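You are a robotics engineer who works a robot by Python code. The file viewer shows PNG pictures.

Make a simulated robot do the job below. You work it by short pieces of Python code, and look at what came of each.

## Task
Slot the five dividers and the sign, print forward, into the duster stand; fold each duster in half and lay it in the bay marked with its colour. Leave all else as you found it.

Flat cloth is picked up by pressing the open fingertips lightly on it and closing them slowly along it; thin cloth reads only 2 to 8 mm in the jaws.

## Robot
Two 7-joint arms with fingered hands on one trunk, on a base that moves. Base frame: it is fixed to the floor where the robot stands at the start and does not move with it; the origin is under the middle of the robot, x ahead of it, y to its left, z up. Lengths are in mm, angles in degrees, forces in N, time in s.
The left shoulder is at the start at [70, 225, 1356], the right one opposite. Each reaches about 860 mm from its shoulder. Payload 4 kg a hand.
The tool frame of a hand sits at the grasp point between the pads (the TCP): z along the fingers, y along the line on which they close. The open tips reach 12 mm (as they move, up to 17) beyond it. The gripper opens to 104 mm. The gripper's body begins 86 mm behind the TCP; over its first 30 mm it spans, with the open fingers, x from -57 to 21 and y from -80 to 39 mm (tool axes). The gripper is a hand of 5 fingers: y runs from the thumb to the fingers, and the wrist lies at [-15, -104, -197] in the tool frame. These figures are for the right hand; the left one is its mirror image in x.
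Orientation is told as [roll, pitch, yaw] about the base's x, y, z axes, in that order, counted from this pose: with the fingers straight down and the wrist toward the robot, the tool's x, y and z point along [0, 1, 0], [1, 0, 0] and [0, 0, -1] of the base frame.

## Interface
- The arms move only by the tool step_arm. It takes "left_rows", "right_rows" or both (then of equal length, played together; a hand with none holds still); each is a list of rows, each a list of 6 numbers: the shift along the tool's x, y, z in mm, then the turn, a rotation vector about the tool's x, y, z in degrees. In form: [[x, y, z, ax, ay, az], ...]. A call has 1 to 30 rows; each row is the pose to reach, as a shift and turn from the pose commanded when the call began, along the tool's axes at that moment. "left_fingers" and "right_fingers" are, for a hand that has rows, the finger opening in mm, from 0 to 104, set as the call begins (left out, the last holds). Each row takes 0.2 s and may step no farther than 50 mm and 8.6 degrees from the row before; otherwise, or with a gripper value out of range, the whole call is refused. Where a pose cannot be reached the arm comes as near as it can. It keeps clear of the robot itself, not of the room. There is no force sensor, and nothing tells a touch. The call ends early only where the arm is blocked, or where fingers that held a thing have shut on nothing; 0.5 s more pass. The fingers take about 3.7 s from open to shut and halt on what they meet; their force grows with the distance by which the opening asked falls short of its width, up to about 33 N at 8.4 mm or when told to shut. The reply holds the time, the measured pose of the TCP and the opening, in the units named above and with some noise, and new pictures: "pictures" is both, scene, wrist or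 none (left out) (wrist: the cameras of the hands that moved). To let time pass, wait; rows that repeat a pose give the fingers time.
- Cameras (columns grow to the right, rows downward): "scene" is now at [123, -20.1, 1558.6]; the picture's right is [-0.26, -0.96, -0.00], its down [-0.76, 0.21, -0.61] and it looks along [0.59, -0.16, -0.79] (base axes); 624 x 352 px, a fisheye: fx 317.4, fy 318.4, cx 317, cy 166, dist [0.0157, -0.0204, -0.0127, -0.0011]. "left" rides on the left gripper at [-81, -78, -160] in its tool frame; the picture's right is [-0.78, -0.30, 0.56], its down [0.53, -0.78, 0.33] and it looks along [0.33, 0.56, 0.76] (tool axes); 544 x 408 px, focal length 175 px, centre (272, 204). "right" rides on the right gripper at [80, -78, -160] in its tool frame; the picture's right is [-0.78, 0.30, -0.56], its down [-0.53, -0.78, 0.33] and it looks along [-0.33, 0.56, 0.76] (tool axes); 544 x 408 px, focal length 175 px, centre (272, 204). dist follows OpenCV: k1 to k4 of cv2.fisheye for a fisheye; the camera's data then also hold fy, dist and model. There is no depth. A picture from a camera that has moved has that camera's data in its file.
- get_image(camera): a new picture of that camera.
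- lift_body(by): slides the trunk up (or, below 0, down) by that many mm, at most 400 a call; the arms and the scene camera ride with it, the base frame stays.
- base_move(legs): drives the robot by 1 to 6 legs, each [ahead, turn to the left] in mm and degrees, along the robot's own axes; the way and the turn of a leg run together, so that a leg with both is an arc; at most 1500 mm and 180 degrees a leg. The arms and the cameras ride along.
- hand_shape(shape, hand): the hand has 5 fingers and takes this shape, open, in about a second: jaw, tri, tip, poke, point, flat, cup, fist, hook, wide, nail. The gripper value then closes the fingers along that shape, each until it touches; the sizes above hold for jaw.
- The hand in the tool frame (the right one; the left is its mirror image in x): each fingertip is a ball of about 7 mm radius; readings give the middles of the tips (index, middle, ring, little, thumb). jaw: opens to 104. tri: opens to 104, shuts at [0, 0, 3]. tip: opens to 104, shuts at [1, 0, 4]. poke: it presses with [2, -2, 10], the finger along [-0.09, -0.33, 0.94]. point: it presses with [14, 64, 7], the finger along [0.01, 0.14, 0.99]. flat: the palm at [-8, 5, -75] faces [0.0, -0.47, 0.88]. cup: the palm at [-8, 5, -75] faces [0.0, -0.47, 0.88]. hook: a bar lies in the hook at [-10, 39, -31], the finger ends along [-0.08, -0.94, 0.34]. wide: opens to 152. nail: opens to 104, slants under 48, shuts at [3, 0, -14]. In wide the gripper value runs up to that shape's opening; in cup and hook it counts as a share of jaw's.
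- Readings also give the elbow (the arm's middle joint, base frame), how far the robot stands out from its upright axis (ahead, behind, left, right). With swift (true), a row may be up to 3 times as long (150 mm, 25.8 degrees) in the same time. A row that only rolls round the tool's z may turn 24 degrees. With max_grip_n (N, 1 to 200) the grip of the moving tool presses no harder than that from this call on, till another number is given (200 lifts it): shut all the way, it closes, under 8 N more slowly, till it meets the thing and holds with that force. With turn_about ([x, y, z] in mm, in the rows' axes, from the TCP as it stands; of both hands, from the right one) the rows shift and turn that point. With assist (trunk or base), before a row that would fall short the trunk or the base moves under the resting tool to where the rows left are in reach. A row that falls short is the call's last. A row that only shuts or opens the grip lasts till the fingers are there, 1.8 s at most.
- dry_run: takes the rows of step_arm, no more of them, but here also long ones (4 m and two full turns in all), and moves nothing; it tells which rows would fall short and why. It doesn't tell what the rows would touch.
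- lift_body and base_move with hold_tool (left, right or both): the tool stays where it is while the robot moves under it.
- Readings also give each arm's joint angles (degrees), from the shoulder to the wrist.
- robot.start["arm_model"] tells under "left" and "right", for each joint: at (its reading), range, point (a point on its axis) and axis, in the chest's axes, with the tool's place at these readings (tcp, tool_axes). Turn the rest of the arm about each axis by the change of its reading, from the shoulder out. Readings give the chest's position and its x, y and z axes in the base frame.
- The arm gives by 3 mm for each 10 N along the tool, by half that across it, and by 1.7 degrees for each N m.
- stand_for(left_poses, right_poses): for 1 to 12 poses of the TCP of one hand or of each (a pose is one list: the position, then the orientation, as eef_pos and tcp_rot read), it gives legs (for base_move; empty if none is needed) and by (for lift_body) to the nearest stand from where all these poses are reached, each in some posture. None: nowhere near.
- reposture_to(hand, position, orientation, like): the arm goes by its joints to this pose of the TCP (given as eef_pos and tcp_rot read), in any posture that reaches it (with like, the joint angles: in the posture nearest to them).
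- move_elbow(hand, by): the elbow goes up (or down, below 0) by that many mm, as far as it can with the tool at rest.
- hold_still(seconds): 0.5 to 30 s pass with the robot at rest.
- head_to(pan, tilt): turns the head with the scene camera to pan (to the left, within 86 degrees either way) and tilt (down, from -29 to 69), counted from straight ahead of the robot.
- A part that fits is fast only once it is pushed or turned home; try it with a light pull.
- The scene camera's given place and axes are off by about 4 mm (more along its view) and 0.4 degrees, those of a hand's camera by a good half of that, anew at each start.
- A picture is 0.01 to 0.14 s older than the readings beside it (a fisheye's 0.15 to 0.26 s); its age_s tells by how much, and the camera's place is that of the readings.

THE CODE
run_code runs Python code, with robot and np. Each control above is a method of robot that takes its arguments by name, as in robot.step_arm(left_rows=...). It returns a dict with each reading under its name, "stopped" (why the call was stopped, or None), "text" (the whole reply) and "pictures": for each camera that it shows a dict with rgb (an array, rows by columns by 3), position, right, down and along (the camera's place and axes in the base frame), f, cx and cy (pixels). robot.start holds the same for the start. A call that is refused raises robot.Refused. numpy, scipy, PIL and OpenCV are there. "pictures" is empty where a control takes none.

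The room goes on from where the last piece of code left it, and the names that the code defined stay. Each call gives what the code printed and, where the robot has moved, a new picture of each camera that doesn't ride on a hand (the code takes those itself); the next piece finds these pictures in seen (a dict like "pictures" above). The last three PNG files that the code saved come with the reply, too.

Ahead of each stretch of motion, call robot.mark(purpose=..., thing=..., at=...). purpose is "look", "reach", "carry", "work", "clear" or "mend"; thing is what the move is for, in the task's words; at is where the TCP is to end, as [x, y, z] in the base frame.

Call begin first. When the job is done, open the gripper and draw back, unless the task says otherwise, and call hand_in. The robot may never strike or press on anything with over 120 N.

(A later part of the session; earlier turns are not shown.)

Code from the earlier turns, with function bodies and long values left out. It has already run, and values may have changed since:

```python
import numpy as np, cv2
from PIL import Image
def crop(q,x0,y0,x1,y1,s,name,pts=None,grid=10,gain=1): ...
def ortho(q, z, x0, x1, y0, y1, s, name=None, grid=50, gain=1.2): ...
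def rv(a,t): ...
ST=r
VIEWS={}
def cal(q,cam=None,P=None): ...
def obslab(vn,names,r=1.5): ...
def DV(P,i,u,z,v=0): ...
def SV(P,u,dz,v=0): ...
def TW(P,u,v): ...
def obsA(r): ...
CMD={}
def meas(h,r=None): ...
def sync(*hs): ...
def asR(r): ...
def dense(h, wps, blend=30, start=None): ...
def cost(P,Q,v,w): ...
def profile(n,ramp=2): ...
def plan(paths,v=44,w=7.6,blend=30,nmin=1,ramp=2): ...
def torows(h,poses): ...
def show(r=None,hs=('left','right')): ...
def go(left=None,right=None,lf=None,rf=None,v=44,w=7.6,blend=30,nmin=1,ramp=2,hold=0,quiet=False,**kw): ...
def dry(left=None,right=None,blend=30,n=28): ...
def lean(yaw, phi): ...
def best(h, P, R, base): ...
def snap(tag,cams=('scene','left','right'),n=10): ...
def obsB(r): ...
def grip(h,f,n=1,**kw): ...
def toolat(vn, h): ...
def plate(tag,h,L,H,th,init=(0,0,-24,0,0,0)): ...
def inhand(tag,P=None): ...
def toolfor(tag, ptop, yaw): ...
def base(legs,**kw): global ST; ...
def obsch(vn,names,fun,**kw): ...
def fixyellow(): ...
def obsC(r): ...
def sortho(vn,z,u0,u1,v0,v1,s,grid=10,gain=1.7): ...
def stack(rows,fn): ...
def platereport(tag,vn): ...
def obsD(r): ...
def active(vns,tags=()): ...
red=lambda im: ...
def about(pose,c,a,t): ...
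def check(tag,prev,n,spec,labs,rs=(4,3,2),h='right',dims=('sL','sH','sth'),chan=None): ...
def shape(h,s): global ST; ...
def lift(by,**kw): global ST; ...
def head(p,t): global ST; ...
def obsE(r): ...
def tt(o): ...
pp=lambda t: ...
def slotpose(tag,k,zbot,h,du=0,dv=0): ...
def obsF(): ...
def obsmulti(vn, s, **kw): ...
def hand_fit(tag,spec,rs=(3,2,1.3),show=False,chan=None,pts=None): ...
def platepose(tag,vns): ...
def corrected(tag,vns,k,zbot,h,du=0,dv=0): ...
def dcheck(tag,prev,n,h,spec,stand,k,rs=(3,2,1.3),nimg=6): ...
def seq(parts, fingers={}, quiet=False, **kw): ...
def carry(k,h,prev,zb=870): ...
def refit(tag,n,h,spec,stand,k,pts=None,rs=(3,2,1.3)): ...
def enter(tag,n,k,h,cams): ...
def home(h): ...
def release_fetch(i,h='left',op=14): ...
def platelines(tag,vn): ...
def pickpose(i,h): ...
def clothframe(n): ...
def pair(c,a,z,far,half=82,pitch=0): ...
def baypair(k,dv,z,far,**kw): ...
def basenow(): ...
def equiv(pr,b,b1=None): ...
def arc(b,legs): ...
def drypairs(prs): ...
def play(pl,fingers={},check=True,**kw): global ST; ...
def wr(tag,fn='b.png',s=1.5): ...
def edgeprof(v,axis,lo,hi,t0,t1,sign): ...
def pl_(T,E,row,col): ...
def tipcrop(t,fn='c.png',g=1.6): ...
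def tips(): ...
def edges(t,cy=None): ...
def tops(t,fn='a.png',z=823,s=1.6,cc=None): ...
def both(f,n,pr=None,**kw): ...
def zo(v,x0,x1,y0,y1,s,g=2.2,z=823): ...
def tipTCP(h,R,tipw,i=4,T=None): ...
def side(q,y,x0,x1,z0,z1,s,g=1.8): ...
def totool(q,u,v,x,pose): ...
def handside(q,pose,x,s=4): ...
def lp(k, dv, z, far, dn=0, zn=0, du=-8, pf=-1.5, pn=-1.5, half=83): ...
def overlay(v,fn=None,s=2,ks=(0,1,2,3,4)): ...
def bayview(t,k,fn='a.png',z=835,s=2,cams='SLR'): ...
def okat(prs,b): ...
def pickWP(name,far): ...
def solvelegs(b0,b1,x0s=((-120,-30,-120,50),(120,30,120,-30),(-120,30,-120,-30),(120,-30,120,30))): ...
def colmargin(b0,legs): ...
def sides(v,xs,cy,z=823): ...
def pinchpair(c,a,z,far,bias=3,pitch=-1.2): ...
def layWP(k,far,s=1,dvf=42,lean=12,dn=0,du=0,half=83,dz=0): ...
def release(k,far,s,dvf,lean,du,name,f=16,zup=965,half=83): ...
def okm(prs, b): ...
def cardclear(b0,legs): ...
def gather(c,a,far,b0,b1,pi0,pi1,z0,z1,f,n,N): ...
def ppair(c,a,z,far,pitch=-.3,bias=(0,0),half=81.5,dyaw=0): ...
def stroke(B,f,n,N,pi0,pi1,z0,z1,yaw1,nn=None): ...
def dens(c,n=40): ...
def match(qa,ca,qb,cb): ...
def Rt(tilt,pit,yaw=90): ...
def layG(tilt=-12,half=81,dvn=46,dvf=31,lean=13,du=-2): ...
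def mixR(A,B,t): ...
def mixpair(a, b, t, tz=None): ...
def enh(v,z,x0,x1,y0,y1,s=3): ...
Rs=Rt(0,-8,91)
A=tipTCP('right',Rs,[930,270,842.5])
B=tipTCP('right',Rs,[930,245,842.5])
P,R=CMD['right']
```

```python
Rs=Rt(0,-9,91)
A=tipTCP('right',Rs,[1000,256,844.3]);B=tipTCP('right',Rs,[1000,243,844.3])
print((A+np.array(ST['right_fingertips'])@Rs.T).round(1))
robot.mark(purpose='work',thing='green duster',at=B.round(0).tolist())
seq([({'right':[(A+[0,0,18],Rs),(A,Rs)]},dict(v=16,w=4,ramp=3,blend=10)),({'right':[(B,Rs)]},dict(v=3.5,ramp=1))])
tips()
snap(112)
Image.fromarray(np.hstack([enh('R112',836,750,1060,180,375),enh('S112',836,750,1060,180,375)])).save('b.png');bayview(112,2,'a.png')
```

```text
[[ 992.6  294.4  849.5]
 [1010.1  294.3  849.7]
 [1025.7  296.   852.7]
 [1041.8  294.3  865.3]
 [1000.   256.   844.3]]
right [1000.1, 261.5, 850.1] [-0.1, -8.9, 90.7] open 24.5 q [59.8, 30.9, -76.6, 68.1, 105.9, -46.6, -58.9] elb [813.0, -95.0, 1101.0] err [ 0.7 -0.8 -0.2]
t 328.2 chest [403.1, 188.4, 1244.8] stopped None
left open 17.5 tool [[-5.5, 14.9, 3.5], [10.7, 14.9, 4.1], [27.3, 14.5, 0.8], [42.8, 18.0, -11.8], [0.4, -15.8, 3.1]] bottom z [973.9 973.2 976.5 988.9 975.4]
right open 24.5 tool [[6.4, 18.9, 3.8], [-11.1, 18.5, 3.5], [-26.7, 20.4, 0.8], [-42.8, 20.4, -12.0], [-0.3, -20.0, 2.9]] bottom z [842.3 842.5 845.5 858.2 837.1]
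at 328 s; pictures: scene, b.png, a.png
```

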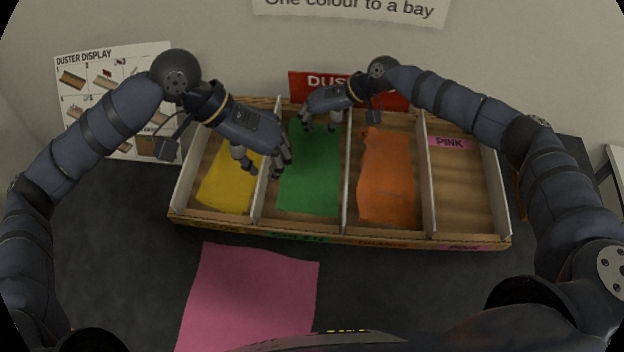

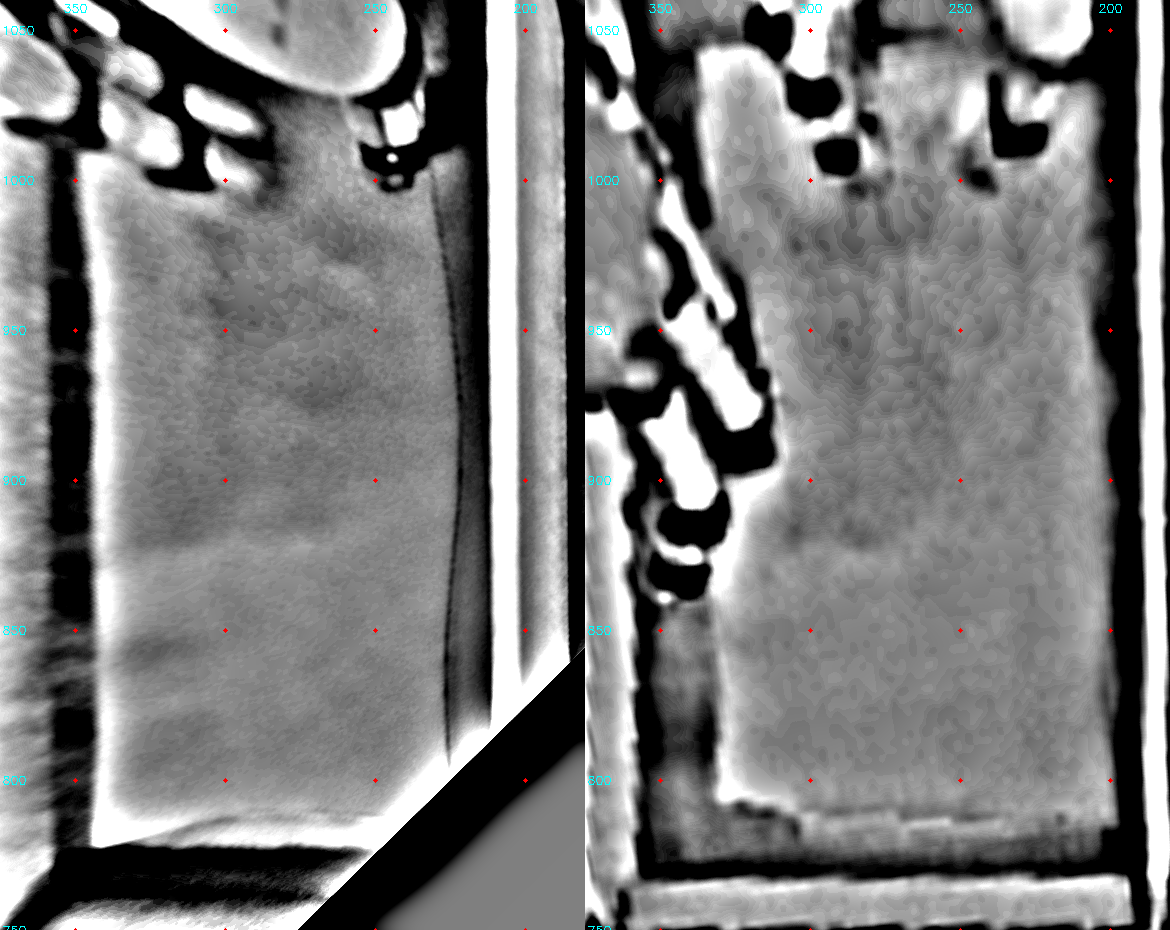

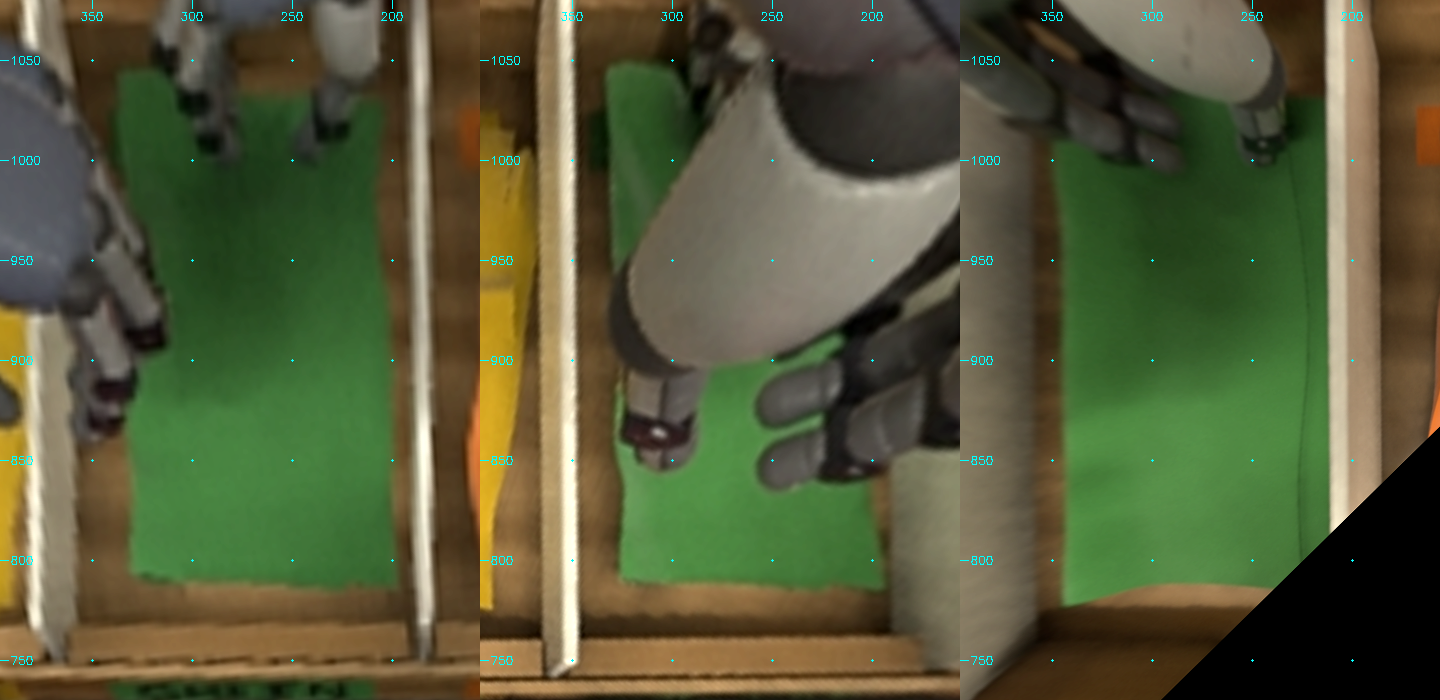

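```python
keys=sorted([int(k[1:]) for k in VIEWS if k[0]=='S' and k[1:].isdigit() and int(k[1:])>=50])
for t in keys:
    st=VIEWS[f'S{t}'].get('st')
    if not st or t>97: continue
    s=f"{t} t={st['clock']:.0f} "
    for h in('left','right'):
        p,R=meas(h,st);T=p+np.array(st[h+'_fingertips'])@R.T
        s+=f"| {h[0]} tcp {p.round(0).tolist()} o{st[h+'_opening']:.0f} rot{np.round(st[h+'_tcp_rot'][1:],0).tolist()} th y{T[4,1]:.0f} z{T[4,2]-7:.1f} f y{T[:2,1].mean():.0f} z{T[:2,2].min()-7:.1f} "
    print(s)
```

```text
0.8 f y-225 z848.8 
51 t=153 | l tcp [491.0, -225.0, 861.0] o6 rot[-1.0, -92.0] th y-219 z852.8 f y-235 z850.8 | r tcp [655.0, -229.0, 861.0] o49 rot[-1.0, 88.0] th y-263 z850.6 f y-197 z849.8 
52 t=158 | l tcp [491.0, -224.0, 832.0] o81 rot[-1.0, -91.0] th y-175 z821.7 f y-272 z822.0 | r tcp [655.0, -228.0, 832.0] o101 rot[-1.0, 88.0] th y-287 z822.5 f y-172 z821.4 
53 t=161 | l tcp [491.0, -211.0, 831.0] o92 rot[-2.0, -91.0] th y-154 z822.5 f y-270 z821.7 | r tcp [655.0, -264.0, 838.0] o93 rot[-7.0, 88.0] th y-316 z822.5 f y-207 z833.1 
54 t=165 | l tcp [490.0, -220.0, 858.0] o37 rot[-2.0, -94.0] th y-193 z847.2 f y-246 z847.5 | r tcp [654.0, -233.0, 858.0] o38 rot[-2.0, 86.0] th y-259 z847.0 f y-207 z847.1 
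55 t=169 | l tcp [489.0, -219.0, 833.0] o0 rot[-1.0, -94.0] th y-204 z822.6 f y-216 z822.4 | r tcp [654.0, -230.0, 833.0] o0 rot[-1.0, 86.0] th y-246 z822.8 f y-233 z822.2 
56 t=173 | l tcp [490.0, -218.0, 833.0] o47 rot[-2.0, -94.0] th y-184 z822.5 f y-249 z823.5 | r tcp [654.0, -227.0, 834.0] o46 rot[-2.0, 86.0] th y-259 z822.6 f y-197 z822.8 
57 t=175 | l tcp [490.0, -218.0, 833.0] o23 rot[-2.0, -94.0] th y-200 z823.2 f y-234 z822.1 | r tcp [654.0, -228.0, 833.0] o24 rot[-2.0, 86.0] th y-245 z824.0 f y-210 z822.3 
58 t=176 | l tcp [490.0, -217.0, 832.0] o14 rot[-3.0, -94.0] th y-206 z823.6 f y-228 z822.8 | r tcp [654.0, -227.0, 832.0] o15 rot[-3.0, 86.0] th y-239 z822.4 f y-215 z822.9 
59 t=179 | l tcp [490.0, -217.0, 833.0] o2 rot[-3.0, -94.0] th y-215 z824.9 f y-222 z823.2 | r tcp [654.0, -227.0, 833.0] o4 rot[-3.0, 86.0] th y-233 z824.6 f y-220 z821.9 
60 t=180 | l tcp [490.0, -217.0, 858.0] o1 rot[-2.0, -94.0] th y-214 z849.9 f y-222 z847.1 | r tcp [654.0, -227.0, 858.0] o2 rot[-2.0, 86.0] th y-233 z847.8 f y-220 z846.7 
61 t=182 | l tcp [492.0, -234.0, 881.0] o38 rot[-2.0, -94.0] th y-207 z869.8 f y-261 z870.5 | r tcp [654.0, -228.0, 880.0] o2 rot[-2.0, 86.0] th y-233 z870.3 f y-222 z869.8 
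62 t=185 | l tcp [486.0, -151.0, 838.0] o41 rot[-11.0, -93.0] th y-124 z822.8 f y-177 z832.0 | r tcp [654.0, -228.0, 880.0] o2 rot[-2.0, 86.0] th y-233 z870.1 f y-221 z869.0 
63 t=187 | l tcp [489.0, -227.0, 834.0] o45 rot[-1.0, -93.0] th y-196 z822.5 f y-257 z823.2 | r tcp [654.0, -228.0, 880.0] o3 rot[-2.0, 86.0] th y-233 z872.5 f y-221 z869.1 
64 t=189 | l tcp [489.0, -227.0, 833.0] o15 rot[-1.0, -93.0] th y-213 z823.8 f y-239 z822.5 | r tcp [654.0, -228.0, 880.0] o3 rot[-2.0, 86.0] th y-234 z872.4 f y-221 z869.0 
65 t=191 | l tcp [489.0, -227.0, 834.0] o6 rot[-1.0, -93.0] th y-219 z825.3 f y-235 z822.4 | r tcp [654.0, -228.0, 880.0] o3 rot[-2.0, 86.0] th y-233 z872.5 f y-221 z869.1 
66 t=194 | l tcp [488.0, -224.0, 1018.0] o1 rot[-2.0, -90.0] th y-216 z1008.4 f y-230 z1006.8 | r tcp [654.0, -224.0, 1031.0] o3 rot[-2.0, 90.0] th y-230 z1022.8 f y-217 z1019.3 
67 t=199 | l tcp [812.0, -24.0, 1043.0] o0 rot[-2.0, -89.0] th y-16 z1034.3 f y-29 z1031.4 | r tcp [978.0, -23.0, 1055.0] o3 rot[-1.0, 90.0] th y-28 z1047.3 f y-16 z1043.7 
68 t=203 | l tcp [814.0, 65.0, 909.0] o0 rot[-2.0, -90.0] th y73 z899.6 f y60 z896.7 | r tcp [980.0, 72.0, 914.0] o3 rot[-6.0, 91.0] th y66 z905.7 f y79 z903.2 
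69 t=206 | l tcp [813.0, 130.0, 849.0] o0 rot[-2.0, -90.0] th y137 z840.2 f y124 z837.3 | r tcp [979.0, 146.0, 849.0] o3 rot[-14.0, 90.0] th y141 z839.8 f y154 z839.3 
70 t=208 | l tcp [813.0, 136.0, 849.0] o21 rot[8.0, -89.0] th y155 z842.2 f y120 z836.2 | r tcp [979.0, 145.0, 850.0] o20 rot[-14.0, 90.0] th y128 z835.3 f y162 z842.8 
71 t=210 | l tcp [813.0, 125.0, 965.0] o21 rot[-0.0, -90.0] th y144 z955.4 f y108 z954.3 | r tcp [979.0, 126.0, 965.0] o20 rot[-6.0, 91.0] th y108 z952.8 f y144 z955.4 
72 t=217 | l tcp [493.0, 62.0, 833.0] o55 rot[-1.0, -90.0] th y98 z822.1 f y27 z822.5 | r tcp [656.0, 67.0, 833.0] o55 rot[-1.0, 90.0] th y31 z822.5 f y102 z822.9 
73 t=219 | l tcp [493.0, 62.0, 833.0] o28 rot[-1.0, -90.0] th y83 z821.8 f y42 z822.3 | r tcp [656.0, 68.0, 834.0] o23 rot[-1.0, 90.0] th y48 z823.3 f y88 z822.7 
74 t=221 | l tcp [493.0, 62.0, 833.0] o15 rot[0.0, -90.0] th y71 z824.3 f y49 z822.3 | r tcp [657.0, 67.0, 833.0] o12 rot[1.0, 89.0] th y54 z823.5 f y80 z821.9 
75 t=223 | l tcp [493.0, 62.0, 833.0] o7 rot[0.0, -90.0] th y72 z822.7 f y52 z822.2 | r tcp [657.0, 67.0, 834.0] o0 rot[-1.0, 90.0] th y58 z823.0 f y70 z822.1 
76 t=225 | l tcp [493.0, 62.0, 873.0] o56 rot[1.0, -90.0] th y98 z863.6 f y27 z861.1 | r tcp [656.0, 67.0, 873.0] o0 rot[-1.0, 90.0] th y60 z861.6 f y70 z861.4 
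77 t=229 | l tcp [495.0, 41.0, 832.0] o13 rot[-0.0, -83.0] th y54 z823.7 f y31 z821.9 | r tcp [656.0, 67.0, 873.0] o0 rot[-1.0, 90.0] th y60 z861.2 f y70 z861.0 
78 t=230 | l tcp [496.0, 38.0, 832.0] o6 rot[-4.0, -83.0] th y43 z823.3 f y32 z823.4 | r tcp [656.0, 67.0, 873.0] o0 rot[-1.0, 90.0] th y60 z861.2 f y70 z861.0 
79 t=231 | l tcp [495.0, 40.0, 886.0] o4 rot[-2.0, -83.0] th y46 z876.6 f y35 z874.9 | r tcp [657.0, 67.0, 889.0] o0 rot[-1.0, 94.0] th y59 z876.9 f y70 z876.7 
80 t=236 | l tcp [568.0, 237.0, 1056.0] o4 rot[-2.0, -79.0] th y243 z1046.6 f y232 z1044.9 | r tcp [732.0, 270.0, 1056.0] o0 rot[-1.0, 101.0] th y263 z1043.9 f y273 z1043.8 
81 t=239 | l tcp [813.0, 320.0, 1055.0] o4 rot[-2.0, -90.0] th y326 z1046.4 f y314 z1044.7 | r tcp [980.0, 320.0, 1056.0] o0 rot[-1.0, 90.0] th y313 z1044.3 f y323 z1044.2 
82 t=245 | l tcp [816.0, 494.0, 849.0] o4 rot[12.0, -90.0] th y500 z841.2 f y489 z836.6 | r tcp [982.0, 495.0, 850.0] o0 rot[-15.0, 91.0] th y489 z836.4 f y499 z838.4 
83 t=248 | l tcp [816.0, 474.0, 965.0] o18 rot[2.0, -90.0] th y490 z955.3 f y459 z953.7 | r tcp [982.0, 475.0, 964.0] o16 rot[-6.0, 90.0] th y460 z952.2 f y491 z954.9 
84 t=250 | l tcp [816.0, 474.0, 965.0] o18 rot[2.0, -90.0] th y490 z954.9 f y459 z953.3 | r tcp [990.0, 477.0, 852.0] o43 rot[-12.0, 90.0] th y448 z837.0 f y507 z847.2 
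85 t=252 | l tcp [816.0, 474.0, 965.0] o18 rot[2.0, -90.0] th y490 z954.9 f y459 z953.3 | r tcp [984.0, 463.0, 852.0] o44 rot[-12.0, 90.0] th y435 z836.1 f y493 z846.3 
86 t=254 | l tcp [815.0, 474.0, 965.0] o18 rot[2.0, -90.0] th y490 z955.2 f y459 z953.6 | r tcp [1012.0, 457.0, 852.0] o44 rot[-12.0, 102.0] th y428 z836.7 f y486 z846.1 
87 t=256 | l tcp [816.0, 474.0, 965.0] o18 rot[2.0, -90.0] th y490 z955.0 f y459 z953.4 | r tcp [998.0, 441.0, 851.0] o44 rot[-12.0, 102.0] th y413 z835.5 f y470 z845.5 
88 t=258 | l tcp [816.0, 474.0, 965.0] o18 rot[2.0, -90.0] th y490 z954.9 f y459 z953.3 | r tcp [975.0, 482.0, 970.0] o44 rot[-2.0, 92.0] th y451 z959.1 f y511 z959.2 
89 t=263 | l tcp [487.0, 636.0, 833.0] o55 rot[-1.0, -89.0] th y672 z822.3 f y601 z822.6 | r tcp [652.0, 652.0, 834.0] o56 rot[-1.0, 91.0] th y616 z822.2 f y687 z823.1 
90 t=265 | l tcp [488.0, 626.0, 833.0] o15 rot[-2.0, -89.0] th y641 z822.2 f y611 z822.3 | r tcp [650.0, 661.0, 833.0] o17 rot[-2.0, 91.0] th y645 z822.9 f y676 z823.3 
91 t=267 | l tcp [488.0, 626.0, 833.0] o16 rot[-2.0, -89.0] th y643 z823.4 f y611 z822.3 | r tcp [651.0, 664.0, 834.0] o0 rot[-1.0, 94.0] th y648 z821.8 f y665 z822.4 
92 t=270 | l tcp [490.0, 639.0, 833.0] o55 rot[-0.0, -79.0] th y674 z821.5 f y607 z821.5 | r tcp [649.0, 671.0, 833.0] o43 rot[-0.0, 101.0] th y642 z822.4 f y700 z822.0 
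93 t=272 | l tcp [493.0, 622.0, 833.0] o15 rot[-1.0, -74.0] th y636 z823.0 f y609 z822.7 | r tcp [646.0, 683.0, 832.0] o13 rot[-1.0, 107.0] th y673 z823.3 f y695 z822.1 
94 t=273 | l tcp [494.0, 618.0, 834.0] o0 rot[-3.0, -74.0] th y629 z824.5 f y616 z822.3 | r tcp [646.0, 683.0, 833.0] o9 rot[-2.0, 107.0] th y678 z825.0 f y692 z823.7 
95 t=275 | l tcp [494.0, 618.0, 868.0] o0 rot[-3.0, -74.0] th y628 z856.3 f y615 z856.5 | r tcp [646.0, 683.0, 868.0] o4 rot[-2.0, 107.0] th y679 z859.4 f y691 z857.3 
96 t=277 | l tcp [509.0, 598.0, 1017.0] o0 rot[-2.0, -70.0] th y607 z1005.3 f y595 z1005.0 | r tcp [662.0, 662.0, 1017.0] o0 rot[-2.0, 110.0] th y657 z1007.3 f y666 z1005.6 
97 t=283 | l tcp [418.0, 589.0, 952.0] o0 rot[-2.0, -88.0] th y600 z940.9 f y586 z940.7 | r tcp [639.0, 601.0, 975.0] o50 rot[-1.0, 90.0] th y568 z963.5 f y633 z963.9
at 328 s; pictures: none, as the robot has not moved
```

```python
def tp(t,cc,v='S',s=1.5):
    o=ortho(cal(VIEWS[v+str(t)]),823,cc[0]-170,cc[0]+170,cc[1]-170,cc[1]+170,s,gain=1.5)
    st=VIEWS[v+str(t)]['st']
    for h in('left','right'):
        p,R=meas(h,st);T=p+np.array(st[h+'_fingertips'])@R.T
        for i,q in enumerate(T): cv2.circle(o,(int((cc[1]+170-q[1])*s),int((cc[0]+170-q[0])*s)),3,(255,0,0) if i==4 else (255,255,255),-1)
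    cv2.putText(o,v+str(t),(200,40),0,.7,(255,255,255),2)
    return o
cg=(570,650)
Image.fromarray(np.vstack([np.hstack([tp(t,cg) for t in(89,90,91)]),np.hstack([tp(t,cg) for t in(92,93,94)])])).save('a.png')
cy=(575,65)
Image.fromarray(np.vstack([np.hstack([tp(t,cy) for t in(72,73,74)]),np.hstack([tp(t,cy) for t in(75,77,78)])])).save('b.png')
def tc(t):
    return np.hstack([cv2.resize(np.clip(VIEWS[k+str(t)]['rgb'][170:300,x:x+130]*1.8,0,255).astype(np.uint8),None,fx=2.4,fy=2.4,interpolation=cv2.INTER_CUBIC) for k,x in(('L',215),('R',205))])
Image.fromarray(np.vstack([np.hstack([tc(t) for t in r]) for r in((89,90,91),(92,93,94),(72,73,74),(75,77,78))])).save('c.png')
```

```text
at 328 s; pictures: a.png, b.png, c.png
```

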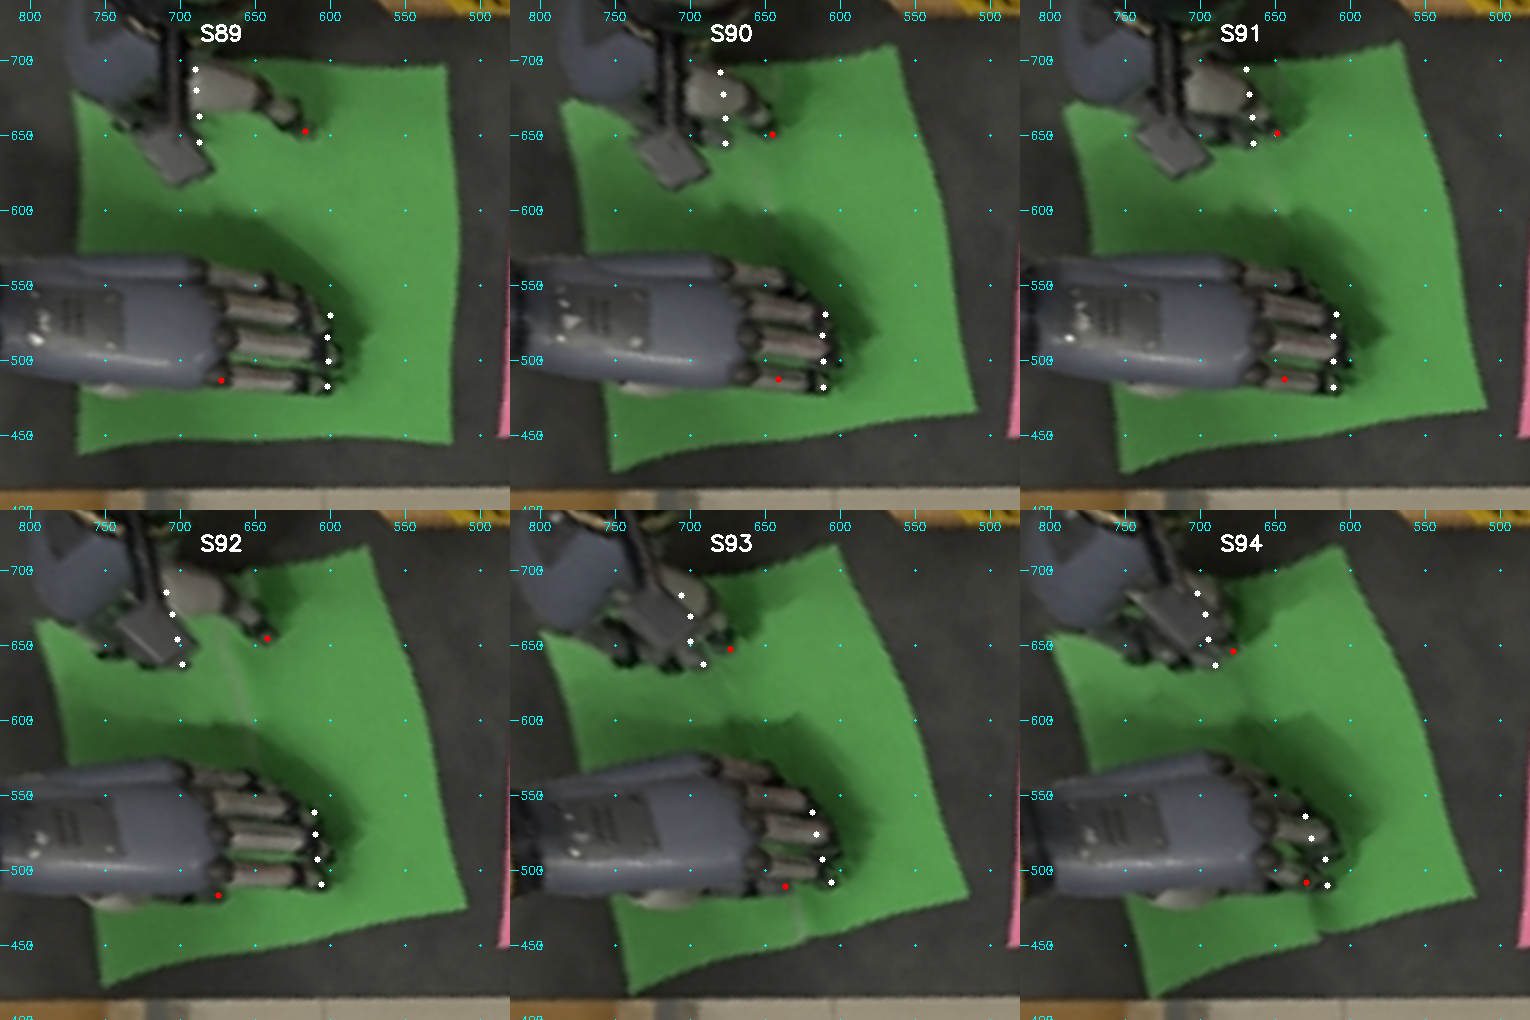

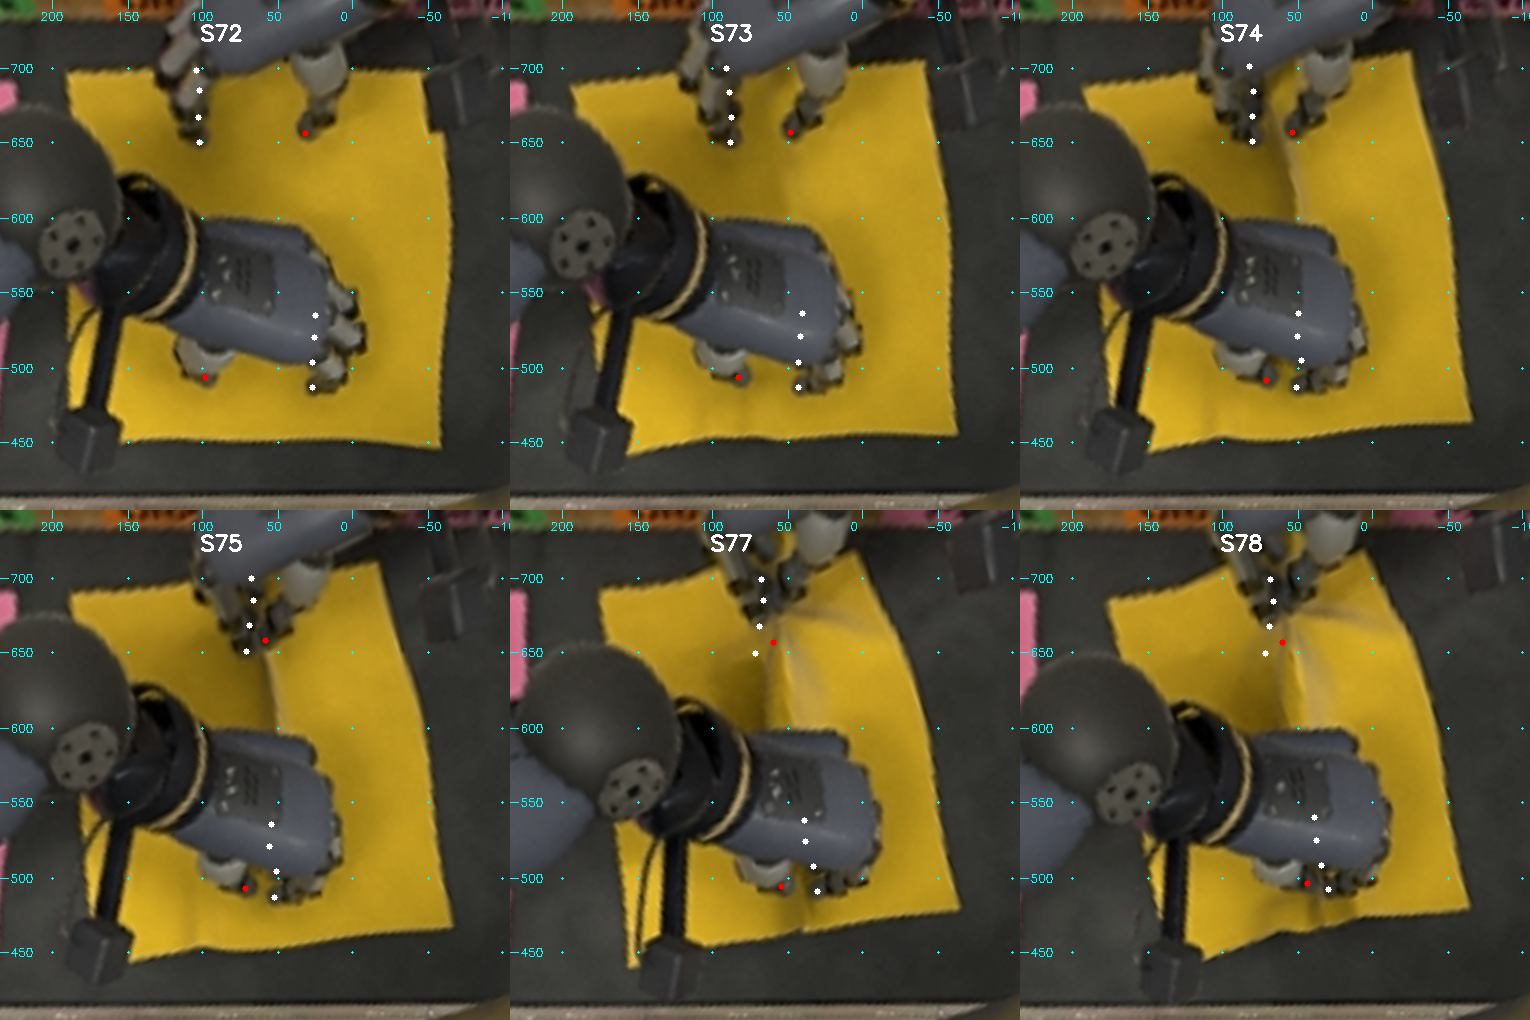

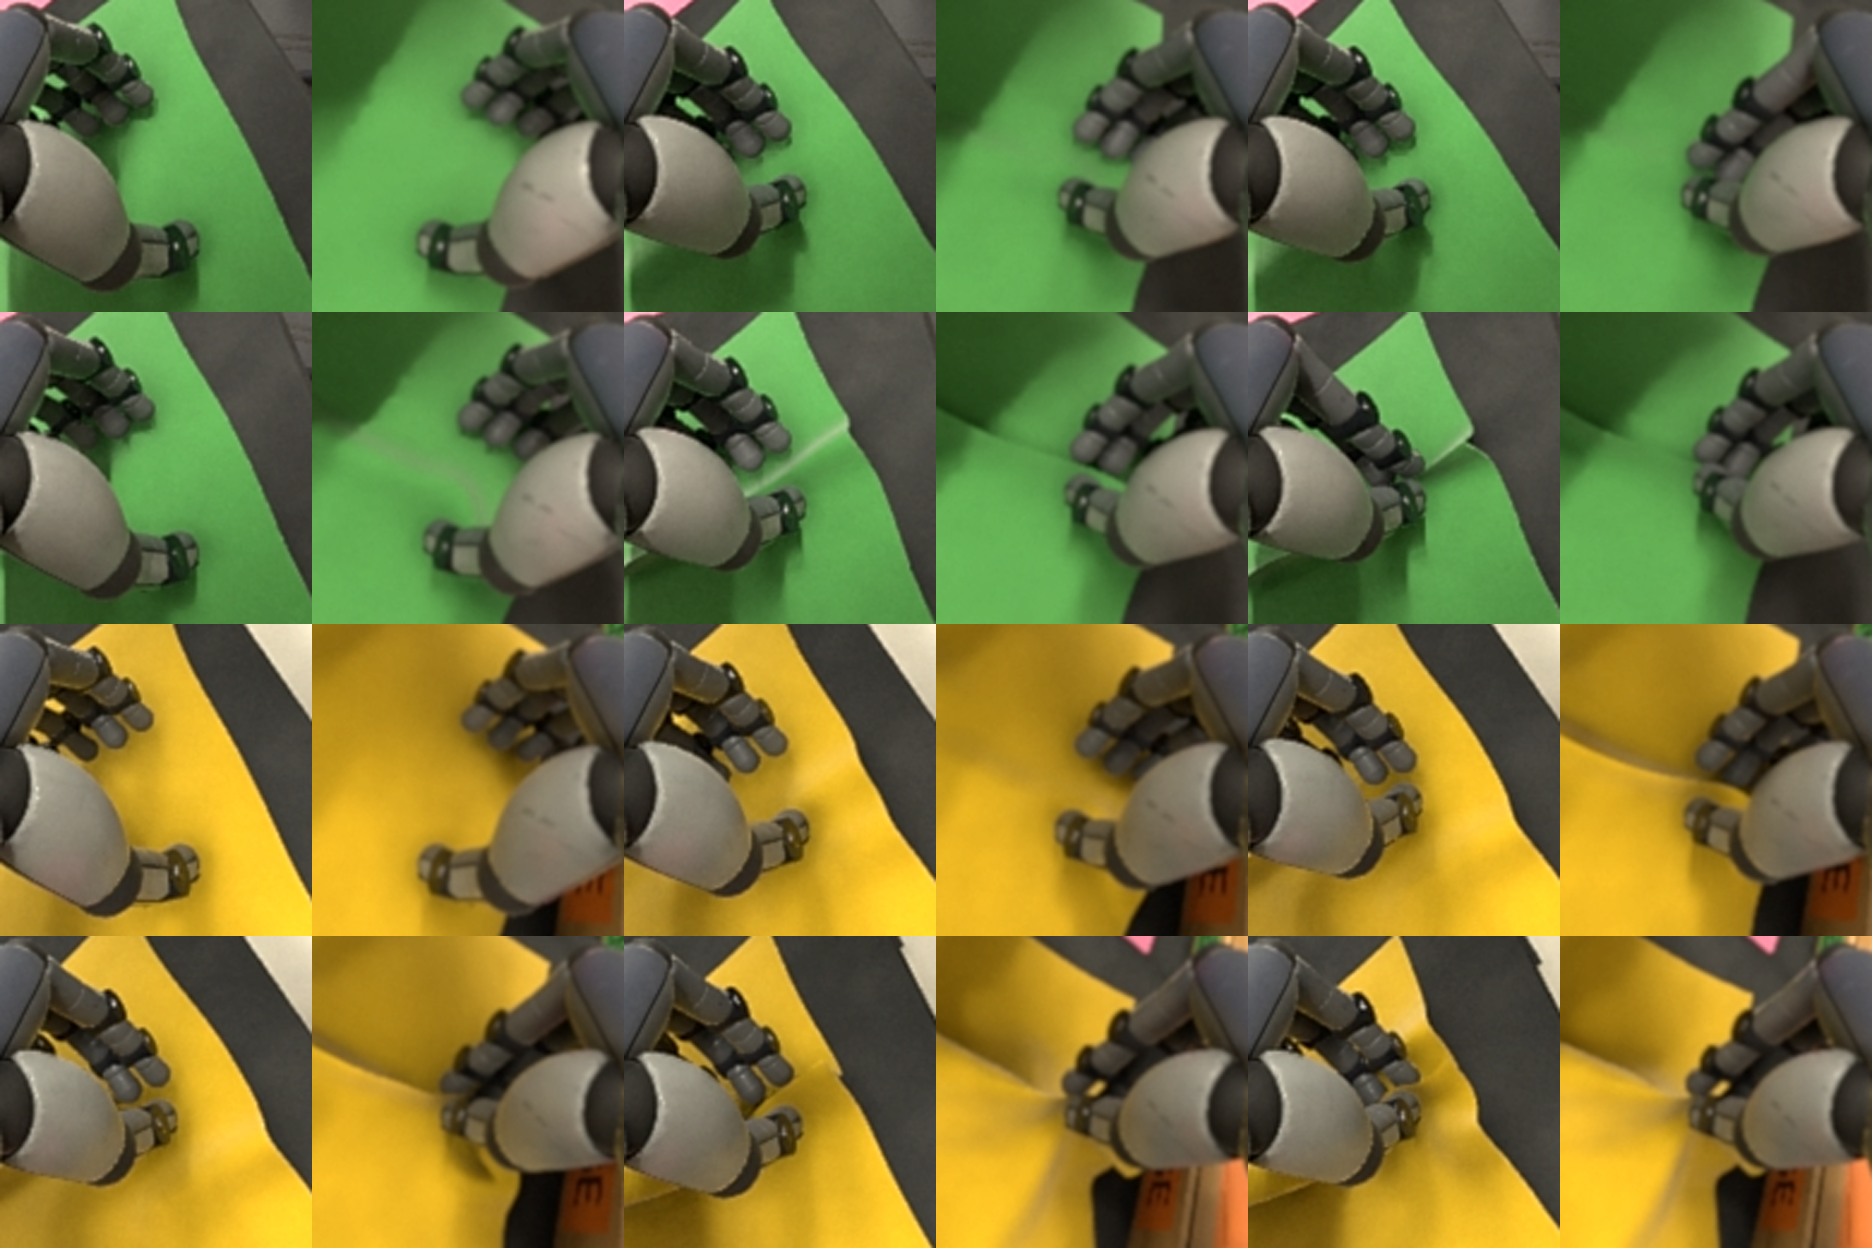

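```python
import time;t0=time.time()
b0=basenow();Z=b0[3]
cc,aa=clothframe('pink');print(cc,aa,b0)
res=[]
for far in('right','left'):
    WPk=pickWP('pink',far)
    for d in(-130,-160,-190,-220):
        for t in(-45,-30,-15,0,15,30):
            b=arc(b0,[[d,t]]);m=okm(WPk,b)
            if m is not None:res.append((far,d,t,np.round(b[:3]).tolist(),m))
for r in res:print(r)
print(time.time()-t0)
```

```text
[569.5  355.25] -2.6337492335373884 (403.1, 188.4, np.float64(14.525416465768425), 1244.8)
('right', -130, 15, [283.0, 140.0, 30.0], 11)
('right', -130, 30, [291.0, 125.0, 45.0], 9)
('right', -160, 0, [248.0, 148.0, 15.0], 5)
('right', -160, 15, [255.0, 129.0, 30.0], 13)
('right', -160, 30, [265.0, 110.0, 45.0], 14)
('right', -190, 0, [219.0, 141.0, 15.0], 11)
('right', -190, 15, [227.0, 117.0, 30.0], 20)
('right', -190, 30, [240.0, 96.0, 45.0], 11)
('right', -220, -15, [185.0, 162.0, -0.0], 5)
('right', -220, 0, [190.0, 133.0, 15.0], 17)
('right', -220, 15, [200.0, 106.0, 30.0], 17)
('right', -220, 30, [214.0, 81.0, 45.0], 24)
('left', -130, -30, [275.0, 189.0, -15.0], 4)
('left', -130, -15, [274.0, 173.0, -0.0], 11)
('left', -130, 0, [277.0, 156.0, 15.0], 12)
('left', -130, 15, [283.0, 140.0, 30.0], 7)
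('left', -160, -30, [245.0, 190.0, -15.0], 9)
('left', -160, -15, [245.0, 169.0, -0.0], 12)
('left', -160, 0, [248.0, 148.0, 15.0], 14)
('left', -160, 15, [255.0, 129.0, 30.0], 11)
('left', -190, -45, [220.0, 214.0, -30.0], 4)
('left', -190, -30, [215.0, 190.0, -15.0], 5)
('left', -190, -15, [215.0, 165.0, -0.0], 13)
('left', -190, 0, [219.0, 141.0, 15.0], 22)
('left', -190, 15, [227.0, 117.0, 30.0], 15)
('left', -190, 30, [240.0, 96.0, 45.0], 7)
('left', -220, -45, [191.0, 218.0, -30.0], 4)
('left', -220, -30, [186.0, 190.0, -15.0], 8)
('left', -220, -15, [185.0, 162.0, -0.0], 13)
('left', -220, 0, [190.0, 133.0, 15.0], 21)
('left', -220, 15, [200.0, 106.0, 30.0], 14)
('left', -220, 30, [214.0, 81.0, 45.0], 11)
3.9402077198028564
at 328 s; pictures: none, as the robot has not moved
```

```python
for lg in([-160,15],[-175,8],[-190,0],[-190,10]):
    b1=arc(b0,[lg]);print('pick',lg,np.round(b1[:3]),okm(pickWP('pink','right'),b1),okat(pickWP('pink','right'),b1))
    for s in(1,-1):
        Wl=layWP(0,'right',s,dvf=43,lean=13,du=-2);out=[]
        for tf in(-10,-20,-30,-40):
            for xf in(385,405,420):
                t=tf-b1[2];d=(xf-b1[0])/(arc(b1,[[1,t]])[0]-b1[0]);b2=arc(b1,[[d,t]]);cm=colmargin(b1,[[d,t]])
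                if cm<10:continue
                m=okm(Wl,b2)
                if m is not None:out.append((round(d),round(t),np.round(b2[:3]).tolist(),m,cm))
        print('  s',s,out)
```

```text
pick [-160, 15] [255. 129.  30.] 17 True
  s 1 [(134, -40, [385.0, 151.0, -10.0], 4, 67), (155, -40, [405.0, 154.0, -10.0], 4, 47), (171, -40, [420.0, 157.0, -10.0], 4, 32)]
  s -1 [(134, -40, [385.0, 151.0, -10.0], 24, 67), (155, -40, [405.0, 154.0, -10.0], 18, 47), (171, -40, [420.0, 157.0, -10.0], 22, 32), (155, -50, [405.0, 141.0, -20.0], 12, 33), (171, -50, [420.0, 142.0, -20.0], 17, 18)]
pick [-175, 8] [237. 133.  23.] 14 True
  s 1 [(151, -33, [385.0, 149.0, -10.0], 4, 67), (171, -33, [405.0, 151.0, -10.0], 10, 47), (186, -33, [420.0, 153.0, -10.0], 7, 32), (187, -43, [420.0, 137.0, -20.0], 5, 18)]
  s -1 [(151, -33, [385.0, 149.0, -10.0], 22, 67), (171, -33, [405.0, 151.0, -10.0], 20, 47), (186, -33, [420.0, 153.0, -10.0], 20, 32), (172, -43, [405.0, 137.0, -20.0], 13, 33), (187, -43, [420.0, 137.0, -20.0], 16, 18)]
pick [-190, 0] [219. 141.  15.] 11 True
  s 1 [(167, -25, [385.0, 147.0, -10.0], 4, 67), (187, -25, [405.0, 148.0, -10.0], 4, 47), (203, -25, [420.0, 149.0, -10.0], 7, 32), (204, -35, [420.0, 131.0, -20.0], 9, 18)]
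  s -1 [(167, -25, [385.0, 147.0, -10.0], 21, 67), (187, -25, [405.0, 148.0, -10.0], 25, 47), (203, -25, [420.0, 149.0, -10.0], 25, 32), (189, -35, [405.0, 132.0, -20.0], 14, 33), (204, -35, [420.0, 131.0, -20.0], 15, 18)]
pick [-190, 10] [224. 125.  25.] 14 True
  s 1 [(165, -35, [385.0, 145.0, -10.0], 6, 67), (185, -35, [405.0, 148.0, -10.0], 4, 47), (200, -35, [420.0, 150.0, -10.0], 9, 32), (201, -45, [420.0, 133.0, -20.0], 8, 18)]
  s -1 [(165, -35, [385.0, 145.0, -10.0], 21, 67), (185, -35, [405.0, 148.0, -10.0], 18, 47), (200, -35, [420.0, 150.0, -10.0], 20, 32), (186, -45, [405.0, 132.0, -20.0], 13, 33), (201, -45, [420.0, 133.0, -20.0], 16, 18)]
at 328 s; pictures: scene
```

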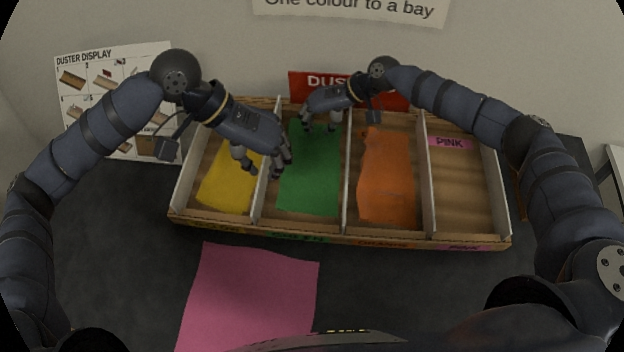

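```python
legs=[[-175,8]];b1=arc(basenow(),legs)
H=ppair(cc,aa,950,'right');e=equiv(H,b1);print({h:e[h][0].round(0) for h in e})
P,R=CMD['right']
robot.mark(purpose='reach',thing='pink duster',at=ppair(cc,aa,832,'right')['right'][0].round(0).tolist())
mid=mixpair(CMD,e,.3);
go(right=[(P+[-3,4,45],mixR(R,e['right'][1],.2)),(np.array([955,290,945.]),mixR(R,e['right'][1],.6)),e['right']],
   left=[(CMD['left'][0]+[-8,3,0],CMD['left'][1]),(CMD['left'][0]*.6+e['left'][0]*.4,mixR(CMD['left'][1],e['left'][1],.5)),e['left']],lf=64,rf=64,v=26,w=4,ramp=3,blend=30)
snap(113);bayview(113,2,'c.png')
base(legs)
snap(114);tops(114,'a.png',cc=cc);wr(114)
```

```text
{'left': array([683., 377., 950.]), 'right': array([843., 347., 950.])}
left [682.8, 377.0, 950.4] [-0.1, -0.3, -100.8] open 63.0 q [53.2, 53.7, -68.0, 126.7, 96.4, -70.7, -51.2] elb [518.0, 714.0, 1126.0] err [-0.1 -0.4  0.4]
right [843.2, 347.5, 950.0] [-0.1, -0.5, 79.4] open 63.4 q [74.7, 27.6, -89.9, 107.2, 63.3, -51.4, 19.3] elb [843.0, -70.0, 1166.0] err [0.1 0.1 0. ]
t 331.3 chest [403.0, 188.7, 1245.2] stopped None
base [236.6, 130.0, 22.4] None
left [485.5, 358.0, 950.9] [0.0, -0.3, -92.9] open 63.1 q [53.3, 53.7, -68.0, 126.6, 96.5, -70.7, -51.2] elb [276.0, 669.0, 1126.0] err [0. 0. 0.]
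right [648.2, 350.4, 951.1] [-0.1, -0.5, 87.4] open 63.4 q [74.7, 27.7, -89.8, 107.2, 63.4, -51.4, 19.2] elb [707.0, -63.0, 1166.0] err [0. 0. 0.]
t 333.1 chest [233.6, 132.4, 1245.3] stopped None
at 333 s; pictures: scene, c.png, a.png, b.png
```

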